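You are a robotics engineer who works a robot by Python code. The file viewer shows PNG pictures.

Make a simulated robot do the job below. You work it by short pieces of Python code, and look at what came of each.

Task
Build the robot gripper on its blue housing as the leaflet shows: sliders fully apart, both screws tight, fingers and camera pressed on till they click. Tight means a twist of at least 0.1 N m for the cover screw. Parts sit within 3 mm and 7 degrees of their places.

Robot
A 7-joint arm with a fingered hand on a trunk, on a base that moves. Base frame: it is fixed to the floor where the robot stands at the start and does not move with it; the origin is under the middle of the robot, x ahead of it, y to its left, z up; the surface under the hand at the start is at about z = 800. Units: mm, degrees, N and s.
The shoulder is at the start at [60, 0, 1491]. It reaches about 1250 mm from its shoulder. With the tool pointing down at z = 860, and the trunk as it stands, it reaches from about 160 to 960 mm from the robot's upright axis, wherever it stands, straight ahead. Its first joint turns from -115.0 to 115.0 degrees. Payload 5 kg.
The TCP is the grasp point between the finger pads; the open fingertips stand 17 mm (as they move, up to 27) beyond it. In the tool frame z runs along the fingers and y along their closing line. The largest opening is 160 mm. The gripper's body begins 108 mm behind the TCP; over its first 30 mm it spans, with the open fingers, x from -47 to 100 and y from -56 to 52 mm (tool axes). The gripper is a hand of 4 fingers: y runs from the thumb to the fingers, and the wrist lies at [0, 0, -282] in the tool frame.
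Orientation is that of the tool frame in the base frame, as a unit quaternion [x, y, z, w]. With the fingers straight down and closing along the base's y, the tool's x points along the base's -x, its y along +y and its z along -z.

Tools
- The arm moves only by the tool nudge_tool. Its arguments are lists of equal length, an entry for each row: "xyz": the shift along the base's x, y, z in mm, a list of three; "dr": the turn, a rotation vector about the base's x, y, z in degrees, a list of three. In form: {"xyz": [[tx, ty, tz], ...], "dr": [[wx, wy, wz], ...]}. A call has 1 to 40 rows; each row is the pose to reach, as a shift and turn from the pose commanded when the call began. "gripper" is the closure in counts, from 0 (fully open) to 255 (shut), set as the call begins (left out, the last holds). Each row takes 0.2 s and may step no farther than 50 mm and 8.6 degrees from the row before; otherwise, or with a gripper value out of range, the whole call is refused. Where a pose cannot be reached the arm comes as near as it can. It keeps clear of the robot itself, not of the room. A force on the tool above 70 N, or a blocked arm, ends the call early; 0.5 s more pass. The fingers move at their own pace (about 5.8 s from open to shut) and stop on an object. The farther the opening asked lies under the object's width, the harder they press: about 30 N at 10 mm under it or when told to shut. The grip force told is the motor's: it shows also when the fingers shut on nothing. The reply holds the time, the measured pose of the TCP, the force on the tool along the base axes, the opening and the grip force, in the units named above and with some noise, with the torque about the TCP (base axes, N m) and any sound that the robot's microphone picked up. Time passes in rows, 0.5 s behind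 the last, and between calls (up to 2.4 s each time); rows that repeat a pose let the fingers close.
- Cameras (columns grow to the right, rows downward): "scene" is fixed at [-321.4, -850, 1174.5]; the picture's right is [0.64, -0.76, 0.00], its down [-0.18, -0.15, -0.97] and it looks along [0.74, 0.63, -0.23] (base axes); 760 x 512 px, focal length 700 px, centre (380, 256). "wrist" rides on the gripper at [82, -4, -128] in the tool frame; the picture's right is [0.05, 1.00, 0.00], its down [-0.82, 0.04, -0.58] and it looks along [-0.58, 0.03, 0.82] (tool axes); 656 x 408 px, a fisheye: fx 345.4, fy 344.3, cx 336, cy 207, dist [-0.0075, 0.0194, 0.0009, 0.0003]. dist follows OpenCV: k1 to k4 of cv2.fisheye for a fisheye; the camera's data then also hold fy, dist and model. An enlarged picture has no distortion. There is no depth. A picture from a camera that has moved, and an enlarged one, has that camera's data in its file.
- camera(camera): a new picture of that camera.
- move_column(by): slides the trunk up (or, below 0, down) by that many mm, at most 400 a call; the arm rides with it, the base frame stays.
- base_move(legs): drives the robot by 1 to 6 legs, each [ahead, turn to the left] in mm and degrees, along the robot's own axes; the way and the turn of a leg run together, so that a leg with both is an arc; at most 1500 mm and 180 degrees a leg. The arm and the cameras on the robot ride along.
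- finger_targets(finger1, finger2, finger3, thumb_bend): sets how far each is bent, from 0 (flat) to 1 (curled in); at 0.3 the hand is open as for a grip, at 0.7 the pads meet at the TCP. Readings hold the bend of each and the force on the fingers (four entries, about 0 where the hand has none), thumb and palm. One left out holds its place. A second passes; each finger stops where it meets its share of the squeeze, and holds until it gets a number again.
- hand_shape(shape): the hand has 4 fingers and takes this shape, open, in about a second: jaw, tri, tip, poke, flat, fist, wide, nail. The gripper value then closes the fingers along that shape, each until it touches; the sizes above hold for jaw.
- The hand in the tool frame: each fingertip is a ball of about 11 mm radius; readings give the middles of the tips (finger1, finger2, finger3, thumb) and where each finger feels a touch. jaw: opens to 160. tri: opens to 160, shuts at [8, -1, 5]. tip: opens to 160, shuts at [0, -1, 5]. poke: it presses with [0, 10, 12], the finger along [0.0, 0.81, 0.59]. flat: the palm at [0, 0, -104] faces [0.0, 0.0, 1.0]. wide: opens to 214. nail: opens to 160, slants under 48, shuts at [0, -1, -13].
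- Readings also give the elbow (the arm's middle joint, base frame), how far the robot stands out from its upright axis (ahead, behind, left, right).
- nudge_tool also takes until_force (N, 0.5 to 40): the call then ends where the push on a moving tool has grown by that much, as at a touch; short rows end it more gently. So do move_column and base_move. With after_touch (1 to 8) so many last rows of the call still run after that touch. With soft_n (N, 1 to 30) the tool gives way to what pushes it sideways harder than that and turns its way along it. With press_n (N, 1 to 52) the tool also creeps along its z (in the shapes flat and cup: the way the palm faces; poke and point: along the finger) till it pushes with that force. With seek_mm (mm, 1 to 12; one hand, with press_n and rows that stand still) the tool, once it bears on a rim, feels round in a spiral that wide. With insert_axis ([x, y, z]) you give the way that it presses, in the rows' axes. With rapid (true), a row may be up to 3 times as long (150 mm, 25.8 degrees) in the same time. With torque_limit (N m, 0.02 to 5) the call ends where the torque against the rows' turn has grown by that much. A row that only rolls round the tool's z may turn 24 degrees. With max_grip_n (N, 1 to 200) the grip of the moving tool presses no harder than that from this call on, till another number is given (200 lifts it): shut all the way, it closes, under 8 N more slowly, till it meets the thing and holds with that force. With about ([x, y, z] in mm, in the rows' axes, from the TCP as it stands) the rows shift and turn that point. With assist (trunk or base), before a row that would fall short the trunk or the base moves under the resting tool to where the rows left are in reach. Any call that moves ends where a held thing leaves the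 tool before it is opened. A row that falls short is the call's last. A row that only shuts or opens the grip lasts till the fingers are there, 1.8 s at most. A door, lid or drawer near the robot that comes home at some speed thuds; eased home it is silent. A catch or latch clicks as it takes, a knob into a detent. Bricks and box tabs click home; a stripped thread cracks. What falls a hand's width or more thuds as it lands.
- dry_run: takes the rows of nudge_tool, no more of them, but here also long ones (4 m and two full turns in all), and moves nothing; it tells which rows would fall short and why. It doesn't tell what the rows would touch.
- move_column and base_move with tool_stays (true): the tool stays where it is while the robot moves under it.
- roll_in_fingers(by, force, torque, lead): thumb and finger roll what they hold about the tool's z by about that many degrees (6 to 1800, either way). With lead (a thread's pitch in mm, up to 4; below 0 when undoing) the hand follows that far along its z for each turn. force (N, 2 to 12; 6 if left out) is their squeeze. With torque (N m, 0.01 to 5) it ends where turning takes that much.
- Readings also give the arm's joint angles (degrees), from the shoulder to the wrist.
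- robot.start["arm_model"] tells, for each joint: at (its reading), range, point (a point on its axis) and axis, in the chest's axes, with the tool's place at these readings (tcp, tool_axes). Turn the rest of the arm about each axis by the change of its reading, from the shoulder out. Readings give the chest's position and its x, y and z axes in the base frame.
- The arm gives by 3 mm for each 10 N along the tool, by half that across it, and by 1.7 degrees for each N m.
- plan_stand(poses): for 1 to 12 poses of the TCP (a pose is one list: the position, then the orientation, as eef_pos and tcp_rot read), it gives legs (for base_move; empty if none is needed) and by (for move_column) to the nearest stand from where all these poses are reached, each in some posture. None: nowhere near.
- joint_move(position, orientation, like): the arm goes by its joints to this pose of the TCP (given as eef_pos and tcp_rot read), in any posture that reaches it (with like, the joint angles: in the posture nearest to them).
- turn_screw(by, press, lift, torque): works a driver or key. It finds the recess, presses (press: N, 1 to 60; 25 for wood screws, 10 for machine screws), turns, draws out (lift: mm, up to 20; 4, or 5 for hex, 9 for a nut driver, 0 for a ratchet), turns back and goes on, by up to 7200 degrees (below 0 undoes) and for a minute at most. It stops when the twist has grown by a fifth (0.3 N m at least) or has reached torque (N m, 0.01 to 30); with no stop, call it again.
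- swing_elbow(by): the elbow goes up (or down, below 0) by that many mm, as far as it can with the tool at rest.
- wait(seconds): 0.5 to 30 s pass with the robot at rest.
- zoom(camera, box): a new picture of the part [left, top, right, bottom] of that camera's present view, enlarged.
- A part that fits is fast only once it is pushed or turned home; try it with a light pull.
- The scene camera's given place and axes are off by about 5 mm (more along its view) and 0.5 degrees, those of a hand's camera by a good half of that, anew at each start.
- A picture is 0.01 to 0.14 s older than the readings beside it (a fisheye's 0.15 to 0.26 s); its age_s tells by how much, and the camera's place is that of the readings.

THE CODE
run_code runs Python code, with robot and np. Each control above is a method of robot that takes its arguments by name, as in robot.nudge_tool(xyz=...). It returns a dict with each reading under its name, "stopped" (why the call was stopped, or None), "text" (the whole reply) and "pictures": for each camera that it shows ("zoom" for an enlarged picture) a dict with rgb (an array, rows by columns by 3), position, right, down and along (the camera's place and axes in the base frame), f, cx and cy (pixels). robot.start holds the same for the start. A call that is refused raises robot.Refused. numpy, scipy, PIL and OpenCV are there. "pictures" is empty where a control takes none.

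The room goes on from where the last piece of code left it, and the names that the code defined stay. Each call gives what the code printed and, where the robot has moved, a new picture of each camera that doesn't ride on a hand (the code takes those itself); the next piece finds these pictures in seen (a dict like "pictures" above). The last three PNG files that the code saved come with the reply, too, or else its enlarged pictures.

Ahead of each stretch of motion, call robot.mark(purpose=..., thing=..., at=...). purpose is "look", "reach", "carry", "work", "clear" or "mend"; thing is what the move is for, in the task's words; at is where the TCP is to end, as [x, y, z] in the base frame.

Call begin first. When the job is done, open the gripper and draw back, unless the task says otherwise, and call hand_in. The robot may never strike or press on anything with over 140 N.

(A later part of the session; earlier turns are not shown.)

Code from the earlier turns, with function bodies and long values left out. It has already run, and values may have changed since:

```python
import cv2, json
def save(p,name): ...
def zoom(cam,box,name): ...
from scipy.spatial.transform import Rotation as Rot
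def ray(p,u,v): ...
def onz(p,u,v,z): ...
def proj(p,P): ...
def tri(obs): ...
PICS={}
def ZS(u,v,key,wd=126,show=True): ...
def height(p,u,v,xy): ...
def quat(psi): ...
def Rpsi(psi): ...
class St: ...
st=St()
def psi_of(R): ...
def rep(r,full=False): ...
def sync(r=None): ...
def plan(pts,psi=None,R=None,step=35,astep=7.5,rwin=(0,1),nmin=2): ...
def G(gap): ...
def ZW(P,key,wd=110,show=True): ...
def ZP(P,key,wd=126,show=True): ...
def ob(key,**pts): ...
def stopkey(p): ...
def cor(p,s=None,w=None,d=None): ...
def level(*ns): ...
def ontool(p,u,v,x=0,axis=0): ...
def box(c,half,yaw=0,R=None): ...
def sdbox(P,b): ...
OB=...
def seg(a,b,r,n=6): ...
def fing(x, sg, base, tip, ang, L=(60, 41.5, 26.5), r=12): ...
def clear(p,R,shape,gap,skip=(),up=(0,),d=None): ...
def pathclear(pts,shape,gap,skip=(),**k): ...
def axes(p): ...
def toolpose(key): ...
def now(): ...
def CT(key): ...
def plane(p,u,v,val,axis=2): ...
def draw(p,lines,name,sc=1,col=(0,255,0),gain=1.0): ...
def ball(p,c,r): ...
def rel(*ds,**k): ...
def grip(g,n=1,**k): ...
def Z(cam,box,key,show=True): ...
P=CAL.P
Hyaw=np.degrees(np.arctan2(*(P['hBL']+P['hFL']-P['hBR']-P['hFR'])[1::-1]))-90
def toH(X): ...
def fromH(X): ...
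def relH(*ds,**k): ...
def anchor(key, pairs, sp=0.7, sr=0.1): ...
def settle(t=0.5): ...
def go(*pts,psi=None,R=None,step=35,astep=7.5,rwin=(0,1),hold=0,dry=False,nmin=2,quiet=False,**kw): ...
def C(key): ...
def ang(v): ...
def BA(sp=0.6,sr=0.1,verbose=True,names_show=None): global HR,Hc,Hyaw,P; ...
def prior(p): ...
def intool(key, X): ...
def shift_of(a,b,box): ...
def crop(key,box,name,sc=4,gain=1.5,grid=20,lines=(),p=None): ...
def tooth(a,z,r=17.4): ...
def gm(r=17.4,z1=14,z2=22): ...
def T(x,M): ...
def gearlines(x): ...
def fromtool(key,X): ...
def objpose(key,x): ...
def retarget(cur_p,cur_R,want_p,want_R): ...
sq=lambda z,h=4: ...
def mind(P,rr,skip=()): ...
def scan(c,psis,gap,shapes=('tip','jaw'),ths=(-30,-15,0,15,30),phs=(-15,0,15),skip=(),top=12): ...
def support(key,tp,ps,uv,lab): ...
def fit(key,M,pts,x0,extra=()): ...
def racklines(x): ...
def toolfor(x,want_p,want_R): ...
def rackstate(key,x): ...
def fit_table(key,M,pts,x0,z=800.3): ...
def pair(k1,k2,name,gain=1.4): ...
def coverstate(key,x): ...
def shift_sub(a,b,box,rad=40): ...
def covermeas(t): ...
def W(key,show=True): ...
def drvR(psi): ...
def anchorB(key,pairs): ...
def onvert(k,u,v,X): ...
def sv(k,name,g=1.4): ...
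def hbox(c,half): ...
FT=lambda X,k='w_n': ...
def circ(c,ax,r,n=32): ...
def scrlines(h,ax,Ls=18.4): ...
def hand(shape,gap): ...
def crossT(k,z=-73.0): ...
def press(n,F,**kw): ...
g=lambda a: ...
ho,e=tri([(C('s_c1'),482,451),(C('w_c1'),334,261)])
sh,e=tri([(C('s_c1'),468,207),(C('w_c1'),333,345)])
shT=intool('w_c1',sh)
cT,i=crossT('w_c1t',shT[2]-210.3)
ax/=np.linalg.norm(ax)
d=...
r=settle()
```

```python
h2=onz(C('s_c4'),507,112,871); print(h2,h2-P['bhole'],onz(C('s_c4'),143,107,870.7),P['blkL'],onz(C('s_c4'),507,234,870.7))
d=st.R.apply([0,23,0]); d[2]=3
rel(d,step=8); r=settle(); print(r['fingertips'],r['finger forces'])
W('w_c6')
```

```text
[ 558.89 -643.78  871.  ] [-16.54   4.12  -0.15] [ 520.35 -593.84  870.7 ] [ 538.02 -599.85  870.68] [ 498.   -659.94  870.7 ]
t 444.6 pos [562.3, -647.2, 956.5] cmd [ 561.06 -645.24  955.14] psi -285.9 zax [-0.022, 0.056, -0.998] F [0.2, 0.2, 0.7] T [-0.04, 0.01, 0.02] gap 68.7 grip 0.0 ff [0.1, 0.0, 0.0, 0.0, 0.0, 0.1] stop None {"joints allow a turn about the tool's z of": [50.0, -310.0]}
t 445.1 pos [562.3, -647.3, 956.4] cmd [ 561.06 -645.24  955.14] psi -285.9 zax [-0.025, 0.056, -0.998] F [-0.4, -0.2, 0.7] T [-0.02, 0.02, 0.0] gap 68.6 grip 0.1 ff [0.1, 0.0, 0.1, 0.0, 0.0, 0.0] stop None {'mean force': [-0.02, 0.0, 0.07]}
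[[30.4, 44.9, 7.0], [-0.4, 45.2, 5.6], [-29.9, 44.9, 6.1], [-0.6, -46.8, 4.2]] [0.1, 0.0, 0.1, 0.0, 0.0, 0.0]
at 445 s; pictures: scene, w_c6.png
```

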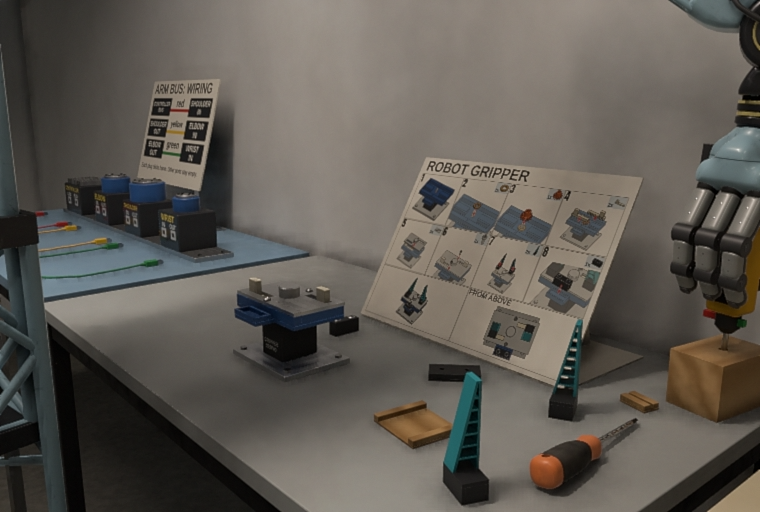

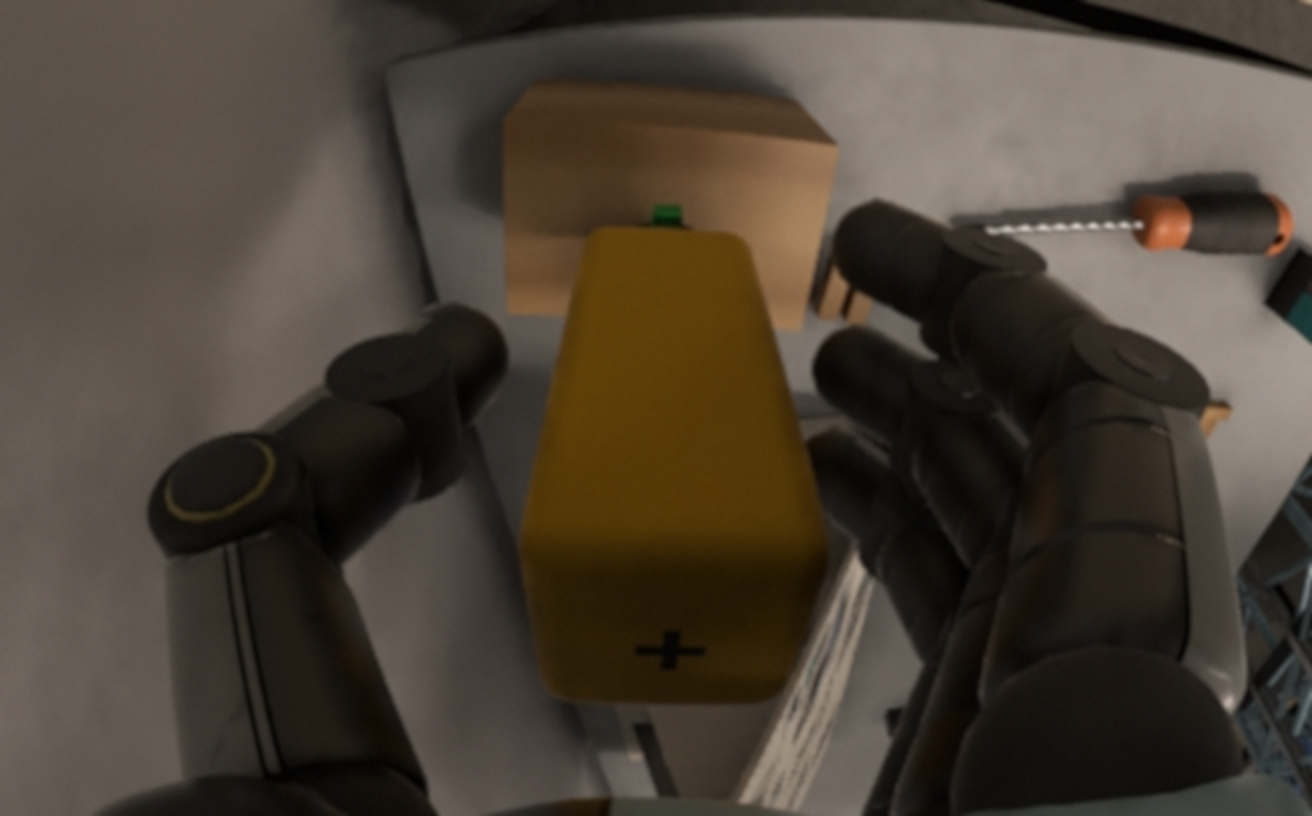

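```python
for k in ('block','driver','bar'): OB[k]=(OB[k][0]+[-17,4.5,0],OB[k][1],OB[k][2])
OB['block']=box([558.9,-643.8,835],[51,35,35],-18)
src=np.float32([[78.5,318],[623.5,507],[473.5,73.5],[352.5,382],[414,227],[206,0]])
# leaflet px -> (u,v); use corners, screws and the knob centre
src=np.float32([[78.5,318],[623.5,507],[473.5,73.5],[352.5,382],[414,227],[508,115],[486.5,166],[341.5,286],[320.5,339]])
dst=np.float32([[-42,75],[-42,-75],[35.5,0],[-35.5,0],[0,0],[29.5,-12],[17.5,-12],[-17.5,12],[-29.5,12]])
from scipy.optimize import least_squares
def res(x):
    Hm=np.append(x[:8],1).reshape(3,3); d=dst.copy().astype(float); a,b,c=x[8:]; d[5:]=[[a,-c],[b,-c],[-b,c],[-a,c]]
    q=np.c_[src,np.ones(len(src))]@Hm.T; return (q[:,:2]/q[:,2:]-d).ravel()
H0,_=cv2.findHomography(src,dst); s=least_squares(res,np.r_[H0.ravel()[:8],29.5,17.5,12],x_scale='jac'); print(np.round(s.fun,2),s.x[8:])
Hm=np.append(s.x[:8],1).reshape(3,3)
def lf(*p): q=np.c_[np.array(p,float),np.ones(len(p))]@Hm.T; return np.round(q[:,:2]/q[:,2:],1).tolist()
print('left',lf([126,286],[222,318],[199.5,102],[296.5,133.5],[162,198],[258,230]))
print('right',lf([611,131],[716,163],[642,357],[534.5,323],[574,224],[680,259]))
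print('pocket',lf([240,377],[443,446],[190,503],[241,416],[421,479],[209,496],[261,468],[362,504]))
ZP(np.array([410,-515,835.]),'s_f2a',90,True); ZP(np.array([200,-520,830.]),'s_f1a',100,True)
ZP(np.array([410,-515,860.]),'s_f2b',170,False); ZP(np.array([200,-520,860.]),'s_f1b',220,False); pair('s_f2b','s_f1b','a.png')
```

```text
[ 0.07  0.    0.07  0.   -0.02  0.13 -0.19  0.06 -0.03 -0.08 -0.07 -0.21  0.12  0.15  0.12 -0.04 -0.07 -0.02] [29.12 17.07 12.02]
left [[-31.9, 66.1], [-31.7, 38.5], [11.8, 66.1], [11.6, 38.2], [-11.0, 65.9], [-11.1, 38.2]]
right [[32.2, -38.4], [32.2, -65.8], [-11.3, -66.0], [-11.5, -37.9], [11.0, -38.2], [10.6, -66.1]]
pocket [[-42.5, 28.2], [-42.2, -27.6], [-71.6, 28.2], [-50.4, 24.1], [-50.3, -25.5], [-68.8, 24.2], [-59.4, 14.1], [-59.4, -13.8]]
at 445 s; pictures: s_f2a.png, s_f1a.png, a.png
```

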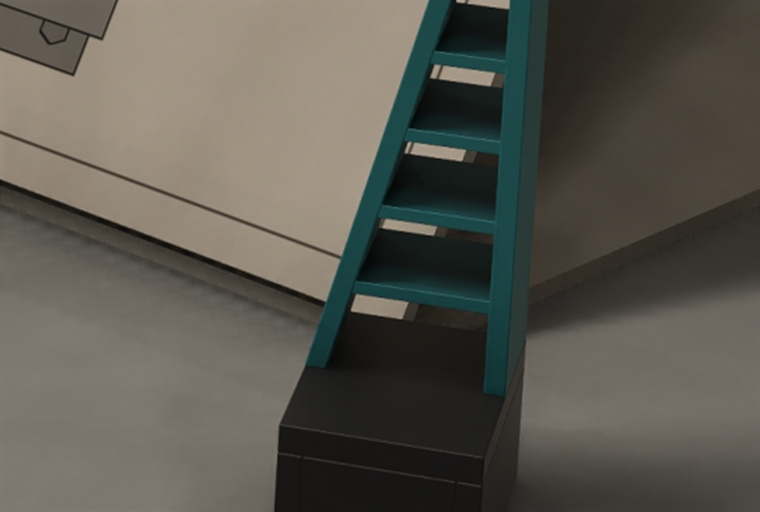

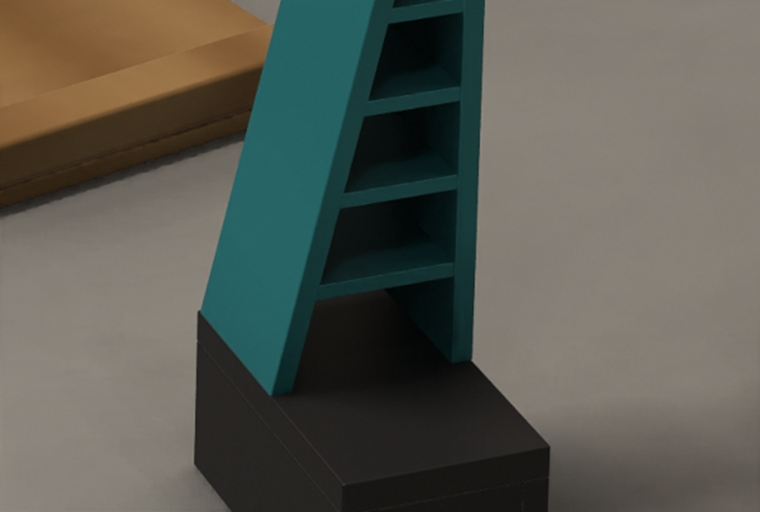

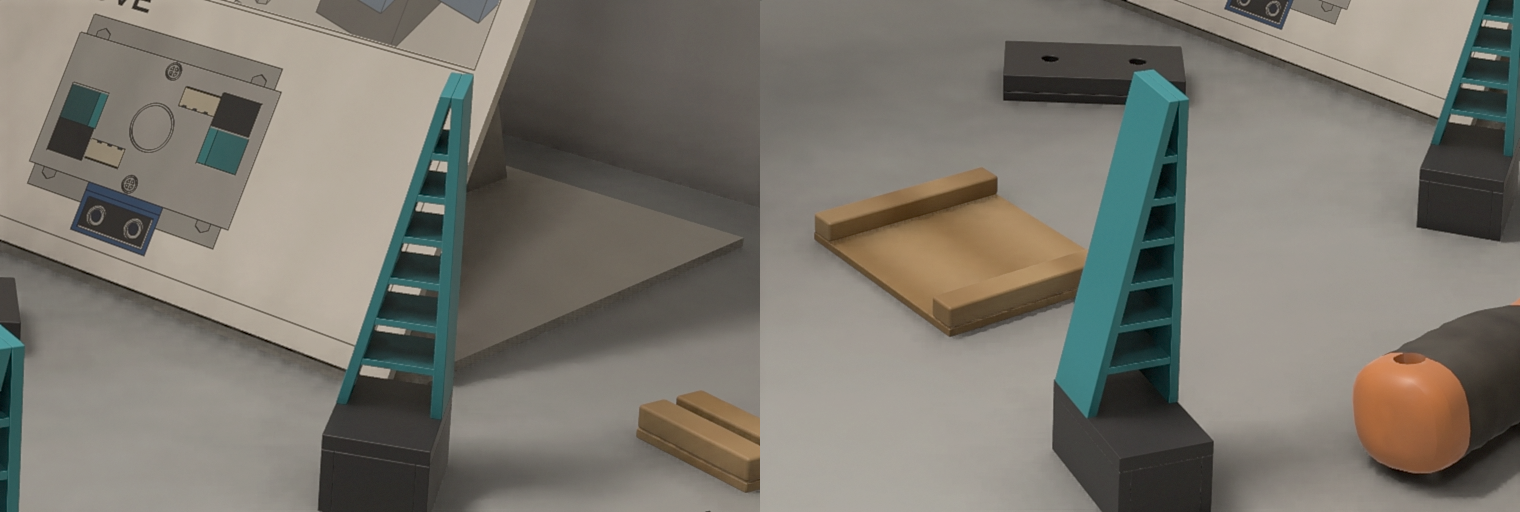

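```python
def fitobj(obs,x0,free=(0,1,2,3,4,5),w=None):
    # obs: (key,(u,v),model point); x = position + rotvec(deg)
    x0=np.array(x0,float); free=list(free)
    def f(z):
        x=x0.copy(); x[free]=z; R=Rot.from_euler('xyz',x[3:],degrees=True)
        return np.concatenate([proj(C(k),R.apply(m)+x[:3])[0]-uv for k,uv,m in obs])
    s=least_squares(f,x0[free]); x=x0.copy(); x[free]=s.x; return x,np.round(s.fun,1)
def TX(x,M): return Rot.from_euler('xyz',x[3:],degrees=True).apply(np.array(M,float))+x[:3]
def boxlines(x0,x1,y0,y1,z0,z1):
    L=[[[x0,y0,z],[x1,y0,z],[x1,y1,z],[x0,y1,z],[x0,y0,z]] for z in (z0,z1)]
    return L+[[[x,y,z0],[x,y,z1]] for x in (x0,x1) for y in (y0,y1)]
FING=boxlines(-9,34,-14,14,0,22)+[[[x,-14,22],[x,-14,112],[x,-8,112],[x,14,22]] for x in (12,34)]+[[[12,y,112],[34,y,112]] for y in (-14,-8)]
o2=[('s_f2a',(279,425),(-9,14,22)),('s_f2a',(484,457),(-9,-14,22)),('s_f2a',(307,365),(12,14,22)),('s_f2a',(504,395),(12,-14,22)),('s_f2a',(526,344),(34,-14,22))]
xf2,e=fitobj(o2,[398,-515,800.7,0,0,17],free=(0,1,5)); print(xf2,e)
o1=[('s_f1a',(343,486),(-9,14,22)),('s_f1a',(550,447),(-9,-14,22)),('s_f1a',(273,396),(12,14,22)),('s_f1a',(472,359),(12,-14,22)),('s_f1a',(199,311),(34,14,22)),('s_f1a',(195,463),(34,14,0))]
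xf1,e=fitobj(o1,[185,-530,800.7,0,0,55],free=(0,1,5)); print(xf1,e)
ow=[('w_m_f2',(334,165),(-9,-14,22)),('w_m_f2',(454,226),(-9,14,22)),('w_m_f2',(410,325),(12,14,22)),('w_m_f2',(294,267),(12,-14,22)),('w_m_f2',(369,419),(34,14,22)),('w_m_f2',(215,483),(34,-14,112))]
print(fitobj(ow,[398,-515,800.7,0,0,17],free=(0,1,5)))
crop('s_f2b',[200,40,560,512],'c1.png',2,1.6,lines=[TX(xf2,l) for l in FING]); crop('s_f1b',[200,40,560,512],'c2.png',2,1.6,lines=[TX(xf1,l) for l in FING])
```

```text
[ 396.48 -514.49  800.7     0.      0.     17.37] [ 0.1 -1.8  0.1 -0.  -2.3  1.4  1.4  3.7  0.7 -3.6]
[ 180.78 -528.52  800.7     0.      0.     58.95] [-0.8 -3.1  0.4 -2.9 -2.6  0.7  1.5  1.2  0.6  0.8  0.9  3.6]
(array([ 396.46, -514.19,  800.7 ,    0.  ,    0.  ,   17.96]), array([-0.6, -0.6, -0.6,  2. ,  1. , -0.5,  0.5, -1.6,  0.8, -0.7, -0.8,  1.3]))
at 445 s; pictures: c1.png, c2.png
```

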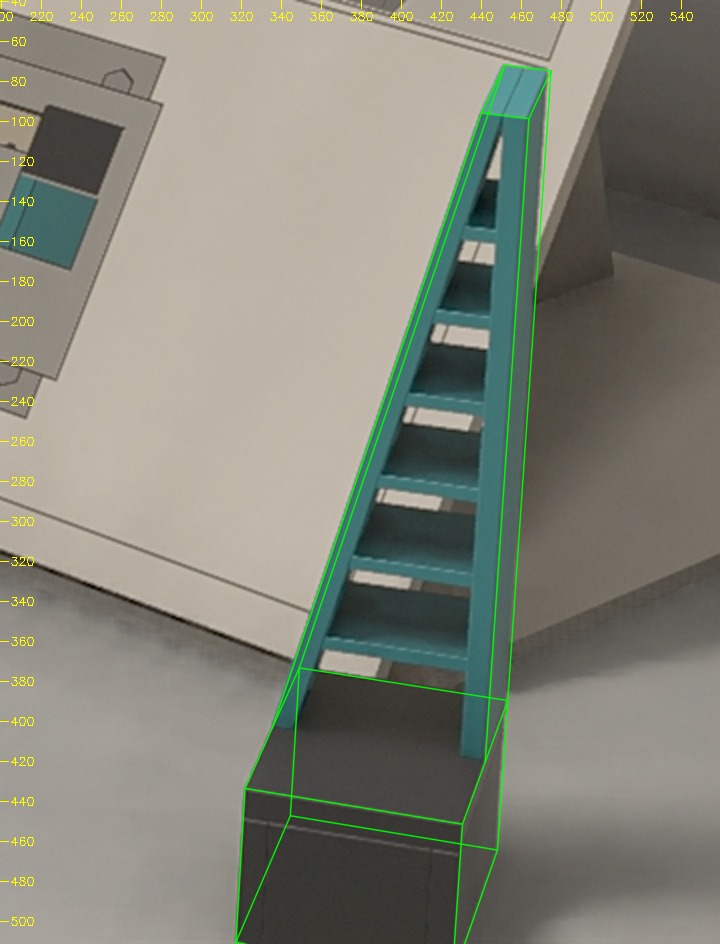

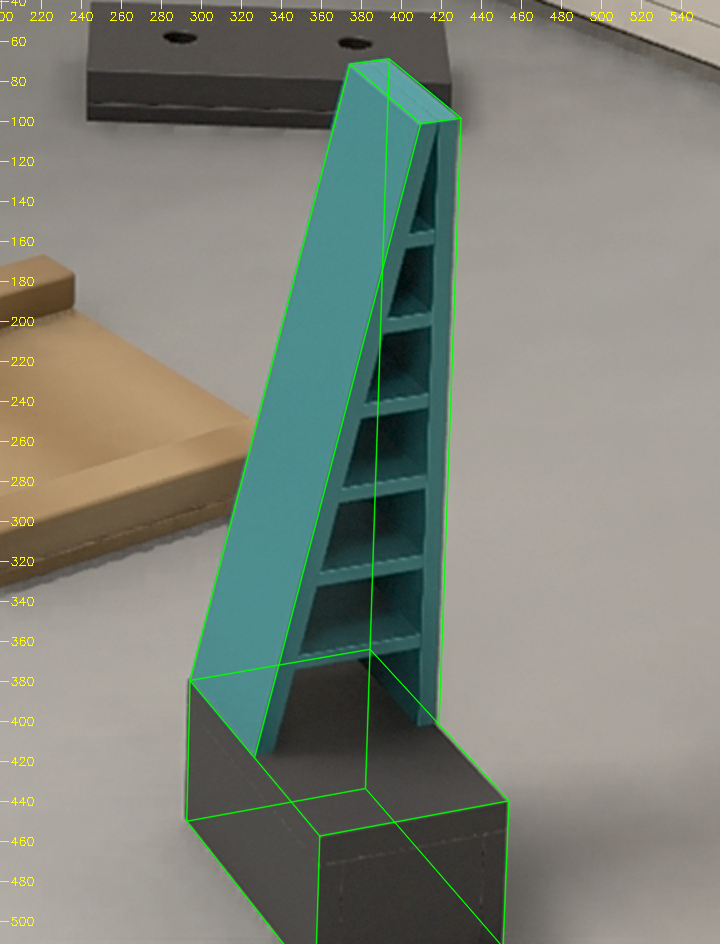

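```python
def fingOB(name,x):
    R=Rot.from_euler('xyz',x[3:],degrees=True)
    OB[name+'base']=box(TX(x,[12.5,0,11]),[21.5,14,11],R=R)
    for i,(z0,z1,y1) in enumerate(((22,44,14),(44,66,8.6),(66,88,3.2),(88,112,-2))): OB[name+'b%d'%i]=box(TX(x,[23,(y1-14)/2,(z0+z1)/2]),[11,(y1+14)/2,(z1-z0)/2],R=R)
def fk(name): return tuple([name+'base']+[name+'b%d'%i for i in range(4)])
for k in ('f1','f2','f2low','f2base'): OB.pop(k,None)
fingOB('f2',xf2); fingOB('f1',xf1)
OB['scrF']=hbox([-35.5,0,7.3],[5,5,2.3]); OB['scrB']=hbox([35.5,0,7.3],[5,5,2.3])
xL=np.r_[fromH(np.array([-23.2,52.4,5.3])),0,0,Hyaw]; xR=np.r_[fromH(np.array([23.3,-51,5.3])),0,0,Hyaw+180]
PIN=np.array([0,-1,4.7])
def gpose(x,psi=None):
    psi=x[5]-360 if psi is None else psi
    R=Rpsi(psi)*Rot.from_euler('x',-3,degrees=True); return TX(x,[2,0,15.5])-R.apply(PIN),R
for nm,x in (('f2',xf2),('f1',xf1)):
    p,R=gpose(x); print(nm,p,clear(p,R,'tip',44,up=(0,20,40,60,80,100,120)))
p,R=gpose(xL); print('L',p,clear(p,R,'tip',40,skip=('post1',)))
fingOB('fL',xL); p,R=gpose(xR); print('R',p,clear(p,R,'tip',40,skip=('post2','housing')+tuple('knob%d'%i for i in range(8)),up=(0,20,40,60,80,100,120)))
for k in fk('fL'): OB.pop(k)
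print(robot.plan_stand(poses=[list(map(float,np.r_[gpose(x)[0],gpose(x)[1].as_quat()])) for x in (xf2,xL,xf1,xR)])['text'])
```

```text
f2 [ 398.16 -513.17  820.95] [('f2base', 7), ('f2b0', 10), ('f2b1', 10), ('f2b2', 10)]
f1 [ 181.17 -526.42  820.95] [('sdriver', 6), ('f1base', 7), ('f1b0', 10), ('f1b1', 10)]
L [304.34 -73.54 915.25] [('housing', 2), ('knob5', 2), ('knob6', 2), ('knob7', 2)]
R [ 329.83 -183.82  915.25] [('scrB', 7), ('fLb2', 11), ('fLb3', 11), ('fLb1', 12)]
legs: []
by: -100.0
at 445 s; pictures: scene
```

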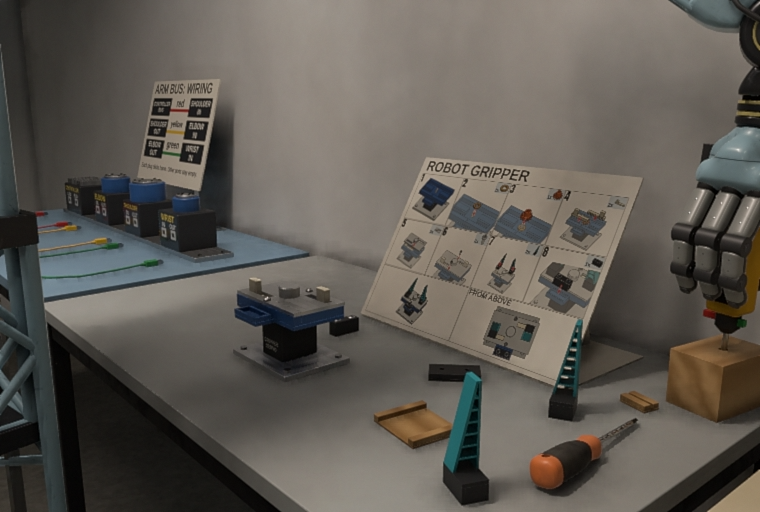

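```python
def gpose(x,psi=None):
    psi=x[5]-360 if psi is None else psi
    R=Rpsi(psi)*Rot.from_euler('x',-3,degrees=True); return TX(x,[0,0,15.5])-R.apply(PIN),R
for g_ in (27,34,40): p,R=gpose(xL); print('L',g_,clear(p,R,'tip',g_,skip=('post1',)))
for nm,x in (('f2',xf2),('L',xL),('f1',xf1),('R',xR)):
    p,R=gpose(x)
    for dz in (0,125): print(nm,dz,robot.plan_stand(poses=[list(map(float,np.r_[p+[0,0,dz],R.as_quat()]))])['text'].replace('\n',' '))
def drypath(L):
    # L: list of (p,R,psi)
    xyz=[];dr=[]
    for p,R in L: xyz.append(list(map(float,np.array(p)-st.p))); dr.append(list(map(float,(R*st.R.inv()).as_rotvec(degrees=True))))
    print(robot.dry_run(xyz=xyz,dr=dr)['text'].split('\n')[0])
up=lambda g,dz:(g[0]+[0,0,dz],g[1])
g2,gL,g1,gR=[gpose(x) for x in (xf2,xL,xf1,xR)]
drypath([(st.p+[0,0,112],st.R),up(g2,200),g2,up(g2,130),up(gL,50),gL,up(gL,125),up(g1,130),g1,up(g1,130),up(gR,50),gR,up(gR,125)])
```

```text
L 27 [('housing', 3), ('knob5', 6), ('knob6', 6), ('knob7', 8)]
L 34 [('housing', 2), ('knob5', 5), ('knob6', 5), ('knob7', 5)]
L 40 [('housing', 2), ('knob5', 3), ('knob6', 3), ('knob7', 3)]
f2 0 legs: [] by: -100.0
f2 125 legs: [] by: 0.0
L 0 legs: [] by: 0.0
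L 125 legs: [] by: 0.0
f1 0 legs: [] by: 0.0
f1 125 legs: [] by: 0.0
R 0 legs: [] by: 0.0
R 125 legs: [] by: 0.0
every row is in reach
at 445 s; pictures: scene
```

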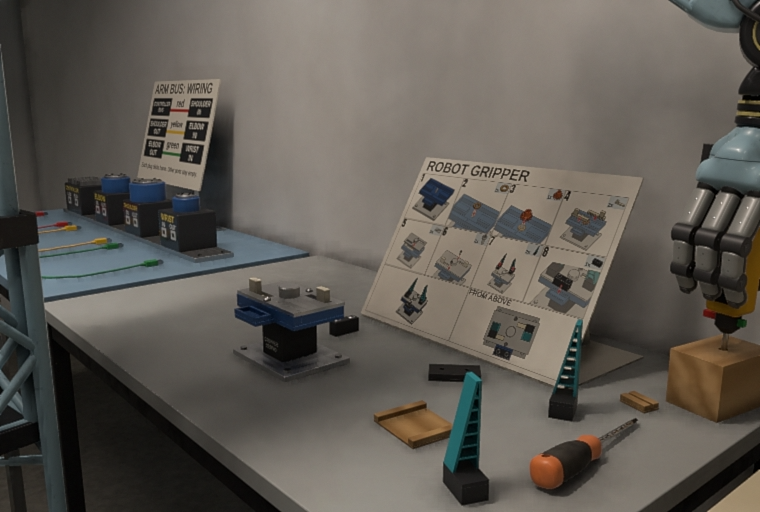

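```python
pts=[st.p+[0,0,60],st.p+[-1,0,110],np.array([525,-622,1080.]),np.array([455,-565,1062.]),g2[0]+[-4,0,175]]
print(pathclear(pts,'jaw',68,R=g2[1],rwin=(0.35,1))); print(clear(pts[-1],g2[1],'tip',160))
go(*pts,R=g2[1],rwin=(0.35,1)); st.psi=xf2[5]-360
r=robot.hand_shape(shape='tip'); rep(r)
robot.mark(purpose='reach',thing='finger',at=list(map(float,g2[0])))
print(pathclear([g2[0]+[-3,0,100],g2[0]+[0,0,22]],'tip',160),pathclear([g2[0]+[-3,0,100],g2[0]+[0,0,22]],'tip',44))
```

```text
[('driver', 12), ('wall', 36), ('bar', 43), ('block', 68)]
[('f2b3', 96), ('driver', 113), ('f2b2', 113), ('f2b1', 131)]
t 448.6 pos [391.5, -514.3, 996.7] cmd [ 392.26 -513.77  995.95] psi -342.5 zax [-0.007, 0.045, -0.999] F [-0.1, 0.7, 0.1] T [0.03, -0.01, 0.0] gap 68.4 grip 0.1 ff [0.1, 0.1, 0.0, 0.1, 0.0, 0.1] stop None {"joints allow a turn about the tool's z of": [30.0, -310.0]}
t 449.5 pos [391.4, -514.2, 996.8] cmd [ 392.26 -513.77  995.95] psi -342.5 zax [-0.007, 0.045, -0.999] F [0.7, 0.0, 0.1] T [-0.01, -0.01, 0.0] gap 159.5 grip 0.1 ff [0.0, 0.0, 0.0, 0.0, 0.1, 0.0] stop None {}
[('sdshaft', 8), ('f2b3', 26), ('tray', 36), ('f2b2', 37)] [('f2b2', 11), ('f2b1', 11), ('f2b0', 11), ('f2b3', 12)]
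at 449 s; pictures: scene
```

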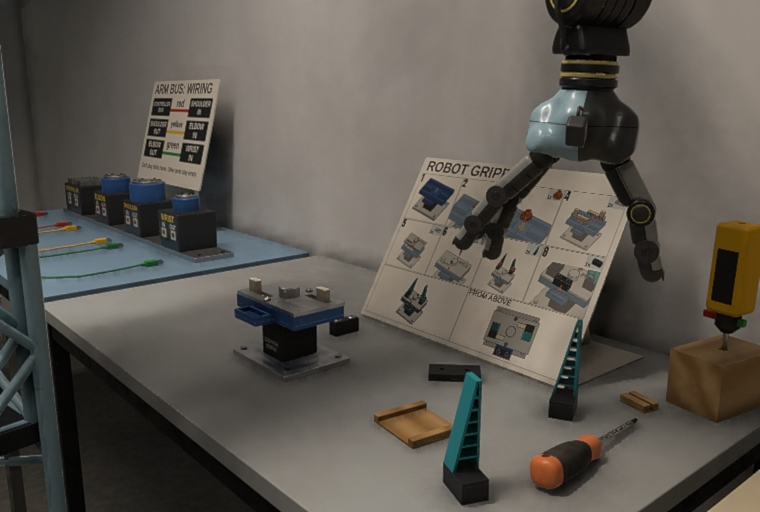

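```python
go(g2[0]+[-3,0,100],g2[0]+[0,0,20],nmin=20,gripper=G(44)); r=settle(); print(r['fingertips'],r['joint angles'])
ZW(TX(xf2,[6,0,22]),'w_d1',190); ZP(TX(xf2,[5,0,25]),'s_d1',110,True)
```

```text
t 453.9 pos [395.2, -515.2, 841.6] cmd [ 396.26 -513.77  840.95] psi -342.5 zax [-0.007, 0.045, -0.999] F [-1.3, 0.1, 0.4] T [0.0, 0.0, 0.0] gap 45.3 grip 0.1 ff [0.0, 0.0, 0.1, 0.0, 0.0, 0.0] stop None {"joints allow a turn about the tool's z of": [30.0, -300.0]}
t 454.4 pos [395.2, -515.2, 841.8] cmd [ 396.26 -513.77  840.95] psi -342.5 zax [-0.007, 0.045, -0.999] F [0.2, 0.1, -1.7] T [-0.02, -0.03, -0.03] gap 45.3 grip 0.0 ff [0.0, 0.1, 0.1, 0.1, 0.0, 0.0] stop None {'mean force': [-0.19, 0.04, -0.34]}
[[30.6, 122.7, -13.0], [-0.3, 32.6, 6.2], [-30.3, 124.5, -15.3], [0.0, -35.3, 3.9]] [27.7, 101.7, -39.7, 78.3, 92.1, 41.1, 140.5]
at 454 s; pictures: scene, w_d1.png, s_d1.png
```

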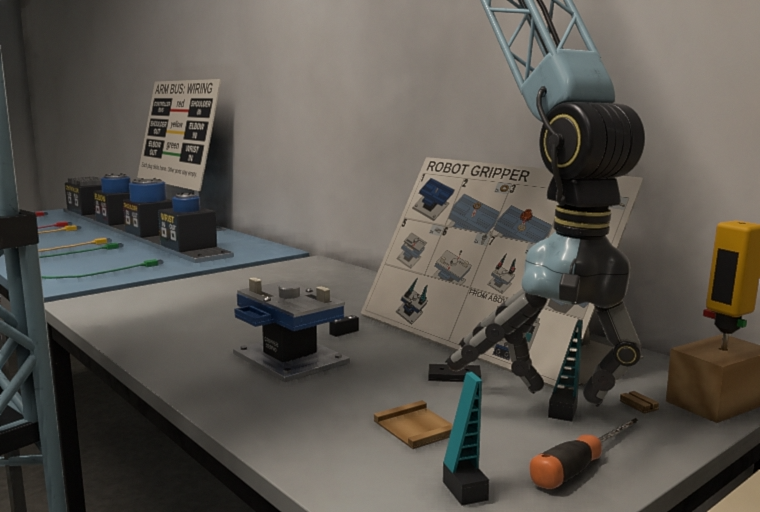

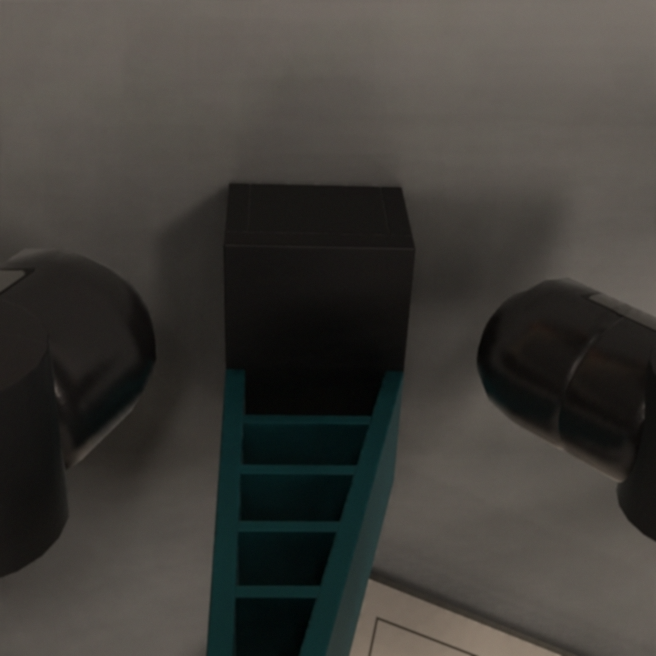

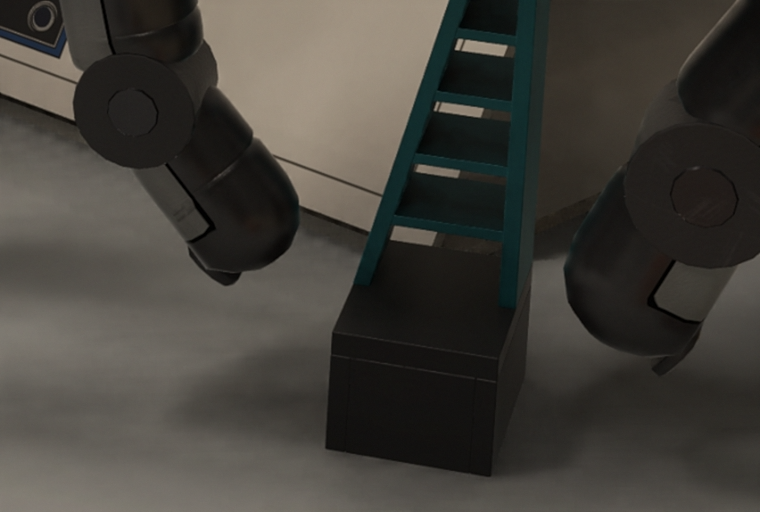

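```python
ow=[('w_d1',(224,246),(-9,-14,22)),('w_d1',(415,249),(-9,14,22)),('w_d1',(230,182),(-9,-14,0)),('w_d1',(402,187),(-9,14,0)),('w_d1',(226,369),(12,-14,22)),('w_d1',(404,372),(12,14,22))]
xw,e=fitobj(ow,xf2,free=(0,1,2,5)); print(xw,e)
xw2,e=fitobj(ow,xf2,free=(0,1,5)); print(xw2,e)
print('pinch now',fromtool('w_d1',PIN),'want',TX(xw2,[0,0,15.5]), TX(xw2,[0,0,15.5])-fromtool('w_d1',PIN))
ty=fromtool('w_d1',[0,1,0])-fromtool('w_d1',[0,0,0]); print('tool y bearing',np.degrees(np.arctan2(ty[1],ty[0]))-90)
crop('s_d1',[120,100,760,500],'c1.png',2,1.8,lines=[TX(xf2,l) for l in FING[:6]]+[[fromtool('w_d1',p)] for p in ([-0.3,32.6,6.2],[0,-35.3,3.9])])
```

```text
[ 396.15 -514.07  800.69    0.      0.     17.67] [-0.4 -0.6  1.4  0.5 -1.3  1.6  0.3  0.9 -0.6 -0.9  0.5 -1.3]
[ 396.14 -514.07  800.7     0.      0.     17.67] [-0.4 -0.6  1.4  0.5 -1.3  1.6  0.3  0.9 -0.6 -0.9  0.5 -1.3]
pinch now [ 396.41 -515.09  837.36] want [ 396.14 -514.07  816.2 ] [ -0.27   1.02 -21.16]
tool y bearing 17.491239974205953
at 454 s; pictures: c1.png
```

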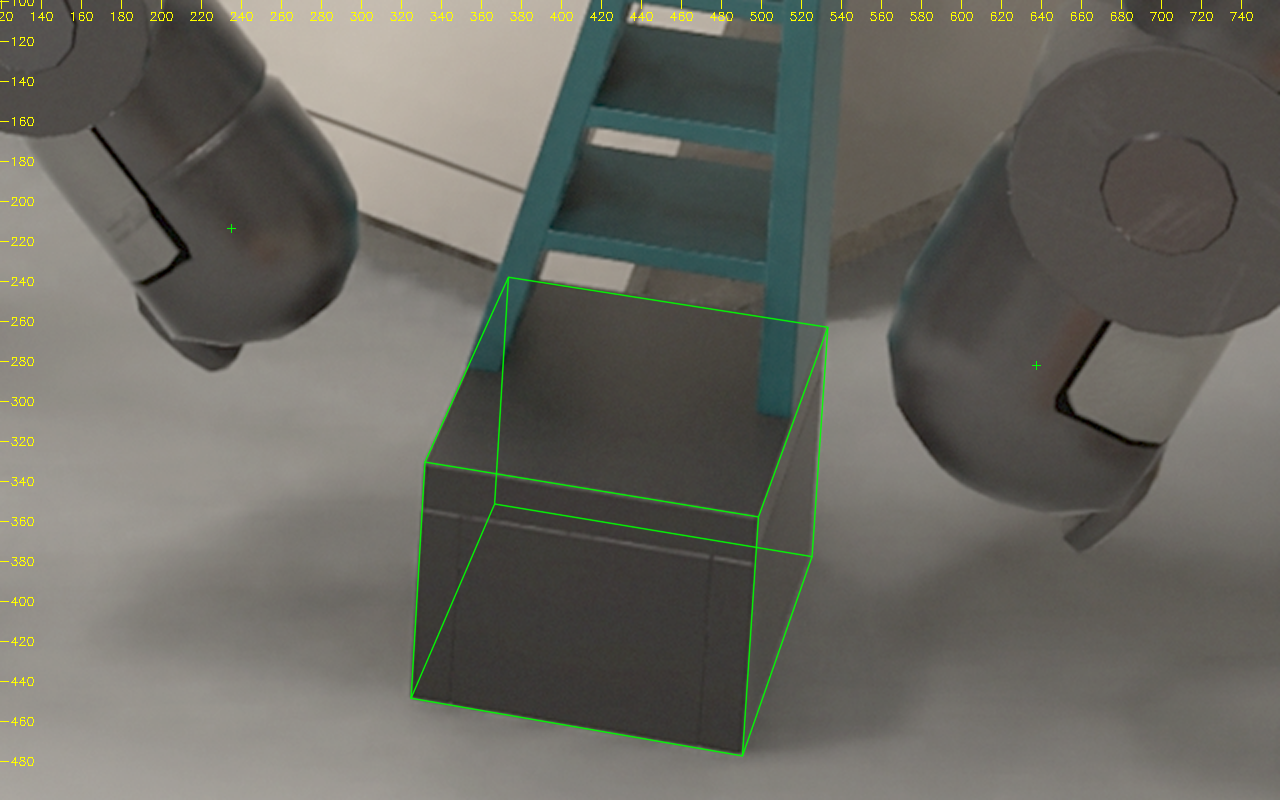

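```python
rel([-0.2,0.7,-20.2],step=6)
grip(255,max_grip_n=30); r=settle(); print(r['fingertips'])
ZW([330,190],'w_d2',190); ZP(TX(xf2,[5,0,25]),'s_d2',110,True)
```

```text
t 455.8 pos [397.6, -514.9, 821.5] cmd [ 396.06 -513.07  820.75] psi -342.5 zax [-0.007, 0.045, -0.999] F [-0.2, 0.2, -0.4] T [0.0, -0.02, -0.01] gap 45.3 grip 0.1 ff [0.0, 0.0, 0.0, 0.0, 0.0, 0.1] stop None {"joints allow a turn about the tool's z of": [30.0, -260.0]}
t 457.7 pos [397.7, -514.8, 821.5] cmd [ 396.06 -513.07  820.75] psi -342.5 zax [-0.007, 0.045, -0.999] F [-0.4, 0.1, -0.7] T [-0.02, 0.02, 0.01] gap 24.8 grip 30.5 ff [0.1, 27.8, 0.0, 0.1, 27.7, 0.0] stop None {'mean force': [0.02, -0.26, 0.03], 'touch': [None, [-0.5, 14.5, 4.8], None, [-0.4, -14.5, 4.4]], "joints allow a turn about the tool's z of": [30.0, -260.0]}
[[29.9, 108.1, -0.9], [0.3, 21.2, 5.3], [-30.3, 106.6, -0.2], [0.2, -23.3, 2.9]]
t 458.2 pos [397.7, -514.8, 821.6] cmd [ 396.06 -513.07  820.75] psi -342.5 zax [-0.007, 0.045, -0.999] F [0.1, 0.9, 0.4] T [0.02, 0.01, 0.01] gap 24.8 grip 29.9 ff [0.1, 27.8, 0.0, 0.0, 27.7, 0.0] stop None {'mean force': [-0.17, 0.13, -0.18], 'touch': [None, [-0.8, 13.5, 4.8], None, [-0.3, -14.2, 4.6]]}
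[[30.0, 103.4, 0.9], [0.3, 21.2, 5.3], [-30.1, 108.4, -1.2], [0.2, -23.3, 2.9]]
at 458 s; pictures: scene, w_d2.png, s_d2.png
```

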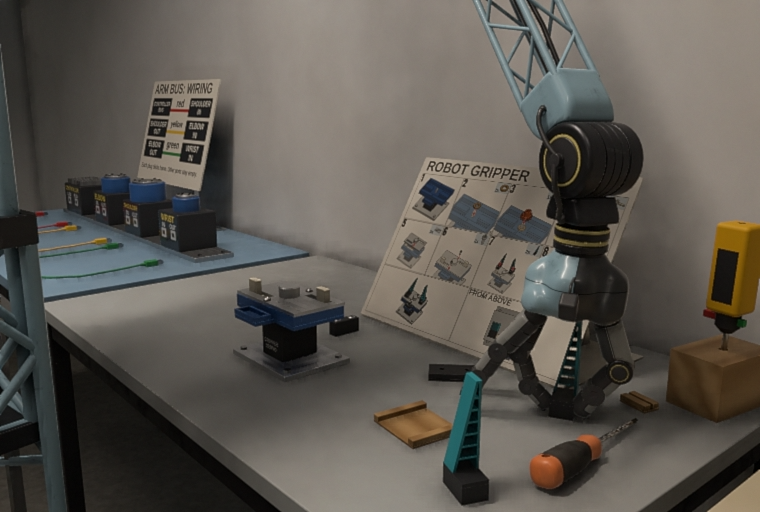

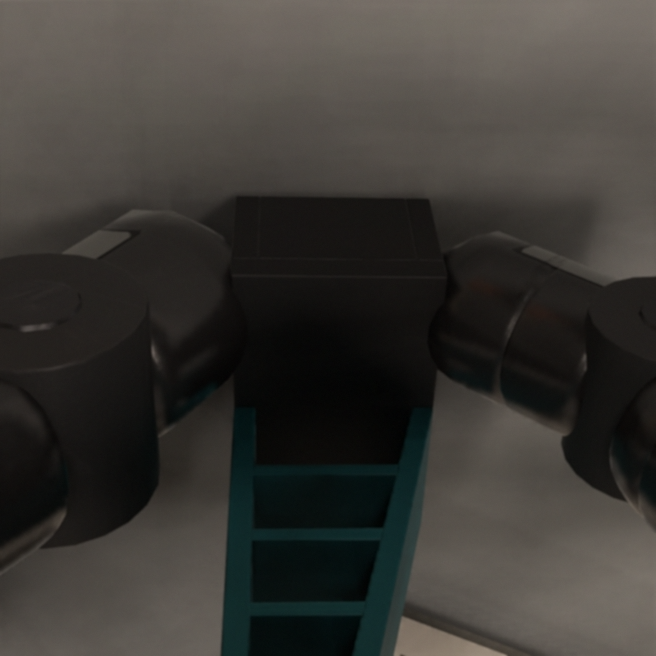

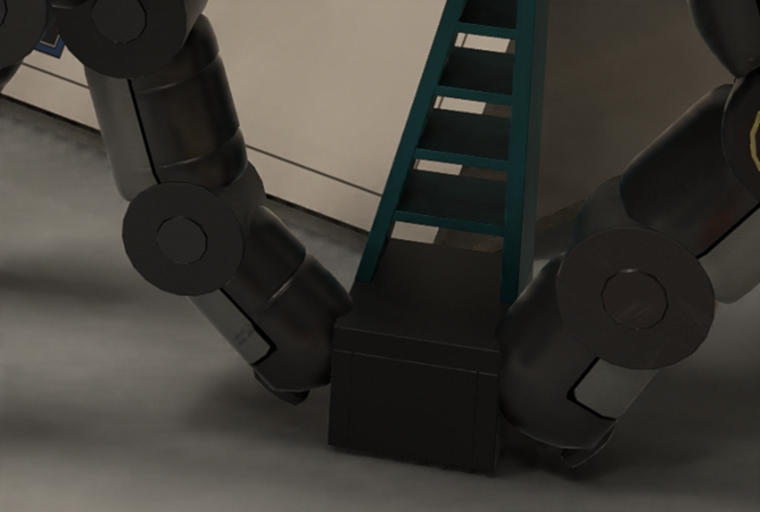

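```python
for k in fk('f2'): OB.pop(k)
robot.mark(purpose='carry',thing='finger',at=list(map(float,gL[0])))
tgt=gL[0]+[0,0,26]
pts=[st.p+[0,0,50],np.array([385,-450,940.]),np.array([350,-290,980.]),np.array([310,-115,978.]),tgt+[0,-2,16],tgt]
print(pathclear(pts,'tip',26,R=gL[1],rwin=(0.2,0.85)))
go(*pts,R=gL[1],rwin=(0.2,0.85),step=28); st.psi=Hyaw-360; r=settle(); print(r['fingertips'],r['joint angles'])
ZW([330,190],'w_d3',190); ZP(TX(xL,[5,0,28]),'s_d3',90,True); ZP(TX(xL,[10,0,75]),'s_d3b',170,True)
```

```text
[('post1', 15), ('knob5', 21), ('knob6', 21), ('knob4', 22)]
t 463.8 pos [304.7, -74.1, 943.3] cmd [302.37 -73.23 941.25] psi -368.9 zax [0.01, 0.045, -0.999] F [-0.4, -0.5, -0.3] T [-0.02, -0.01, 0.02] gap 24.8 grip 29.7 ff [0.1, 27.7, 0.0, 0.1, 27.7, 0.0] stop None {'touch': [None, [-0.3, 13.8, 4.9], None, [-0.1, -14.7, 3.9]], "joints allow a turn about the tool's z of": [70.0, -90.0]}
t 464.3 pos [304.5, -74.3, 943.5] cmd [302.37 -73.23 941.25] psi -368.9 zax [0.01, 0.045, -0.999] F [-0.1, 0.1, -0.6] T [0.0, 0.0, -0.02] gap 24.8 grip 30.0 ff [0.1, 27.7, 0.0, 0.0, 27.7, 0.0] stop None {'mean force': [-0.49, -0.08, -0.09], 'touch': [None, [0.0, 14.3, 5.7], None, [0.1, -14.2, 4.4]]}
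[[30.0, 95.2, 4.1], [0.3, 21.2, 5.3], [-29.9, 108.7, -2.9], [0.2, -23.3, 2.9]] [-6.8, 89.2, -16.1, 132.2, 153.5, 45.5, 125.0]
at 464 s; pictures: scene, w_d3.png, s_d3.png, s_d3b.png
```

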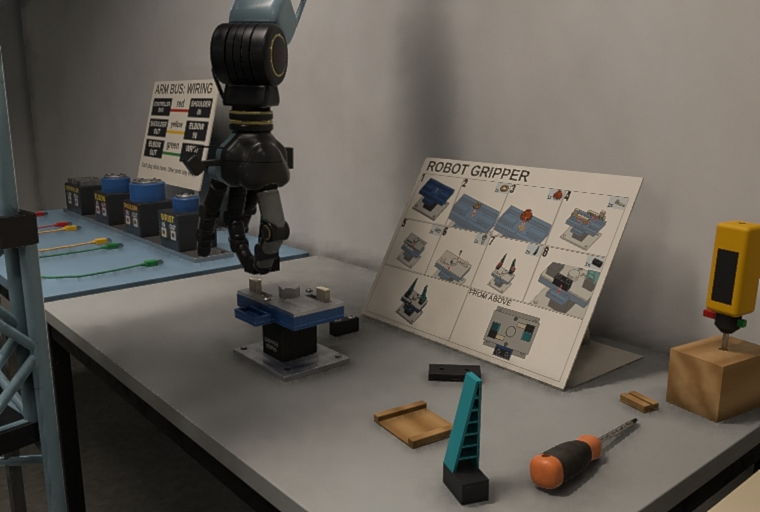

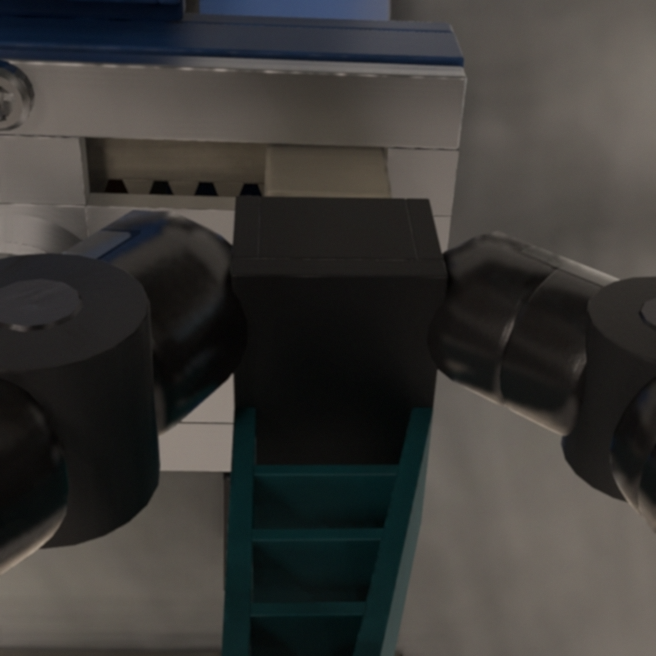

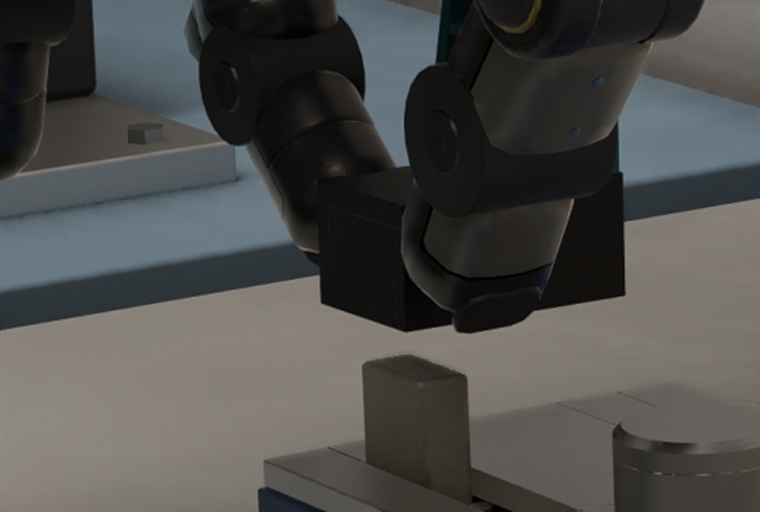

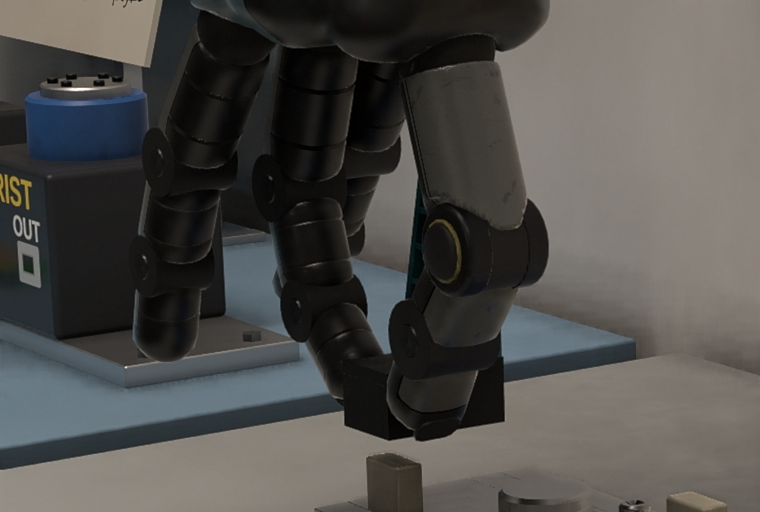

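```python
def fit2(obs,x0):
    # object pose + shift of the wrist camera
    def f(z):
        out=[]
        for k,uv,m in obs:
            X=TX(z[:6],m); out.append(proj(C(k),X-(z[6:] if PICS[k]['cam']=='wrist' else 0))[0]-uv)
        return np.r_[np.concatenate(out),z[6:]*0.7]
    s=least_squares(f,np.r_[x0,0,0,0]); return s.x[:6],s.x[6:],np.round(s.fun,1)
def CS(k,d): p=dict(C(k)); p['position']=np.array(p['position'])+d; return p
FW=lambda k:[(k,(236,196),(-9,-14,0)),(k,(430,199),(-9,14,0)),(k,(231,275),(-9,-14,22)),(k,(447,277),(-9,14,22)),(k,(234,408),(12,-14,22)),(k,(432,409),(12,14,22))]
o=FW('w_d3')+[('s_d3',(321,303),(-9,14,0)),('s_d3',(408,331),(-9,-14,0)),('s_d3',(625,294),(34,-14,0)),('s_d3',(623,173),(34,-14,22)),('s_d3',(318,180),(-9,14,22))]
x,dw,e=fit2(o,xL+[0,0,27,0,0,0]); print(x,dw,e,toH(x[:3]))
def postL(c): return [[fromH(np.array(p,float)) for p in l] for l in boxlines(c[0]-5,c[0]+5,c[1]-10,c[1]+10,5,23.3)]
L=[TX(x,l) for l in FING[:6]]+postL((-23.2,52.4))
crop('s_d3',[290,150,650,512],'c1.png',3,2.0,lines=L); crop('w_d3',[200,110,480,430],'c2.png',3,2.0,lines=L,p=CS('w_d3',dw))
```

```text
[302.52 -73.64 922.79  -0.45   0.74  -8.64] [ 0.19 -0.95  0.38] [-0.6  0.7 -0.4  0.9 -0.9  0.4  1.2  1.  -1.  -1.4  1.7 -1.7  2.   0.2  0.   1.5 -0.9  1.7 -1.8 -1.5  0.7 -1.9  0.1 -0.7  0.3] [-22.99  52.77  33.09]
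at 464 s; pictures: c1.png, c2.png
```

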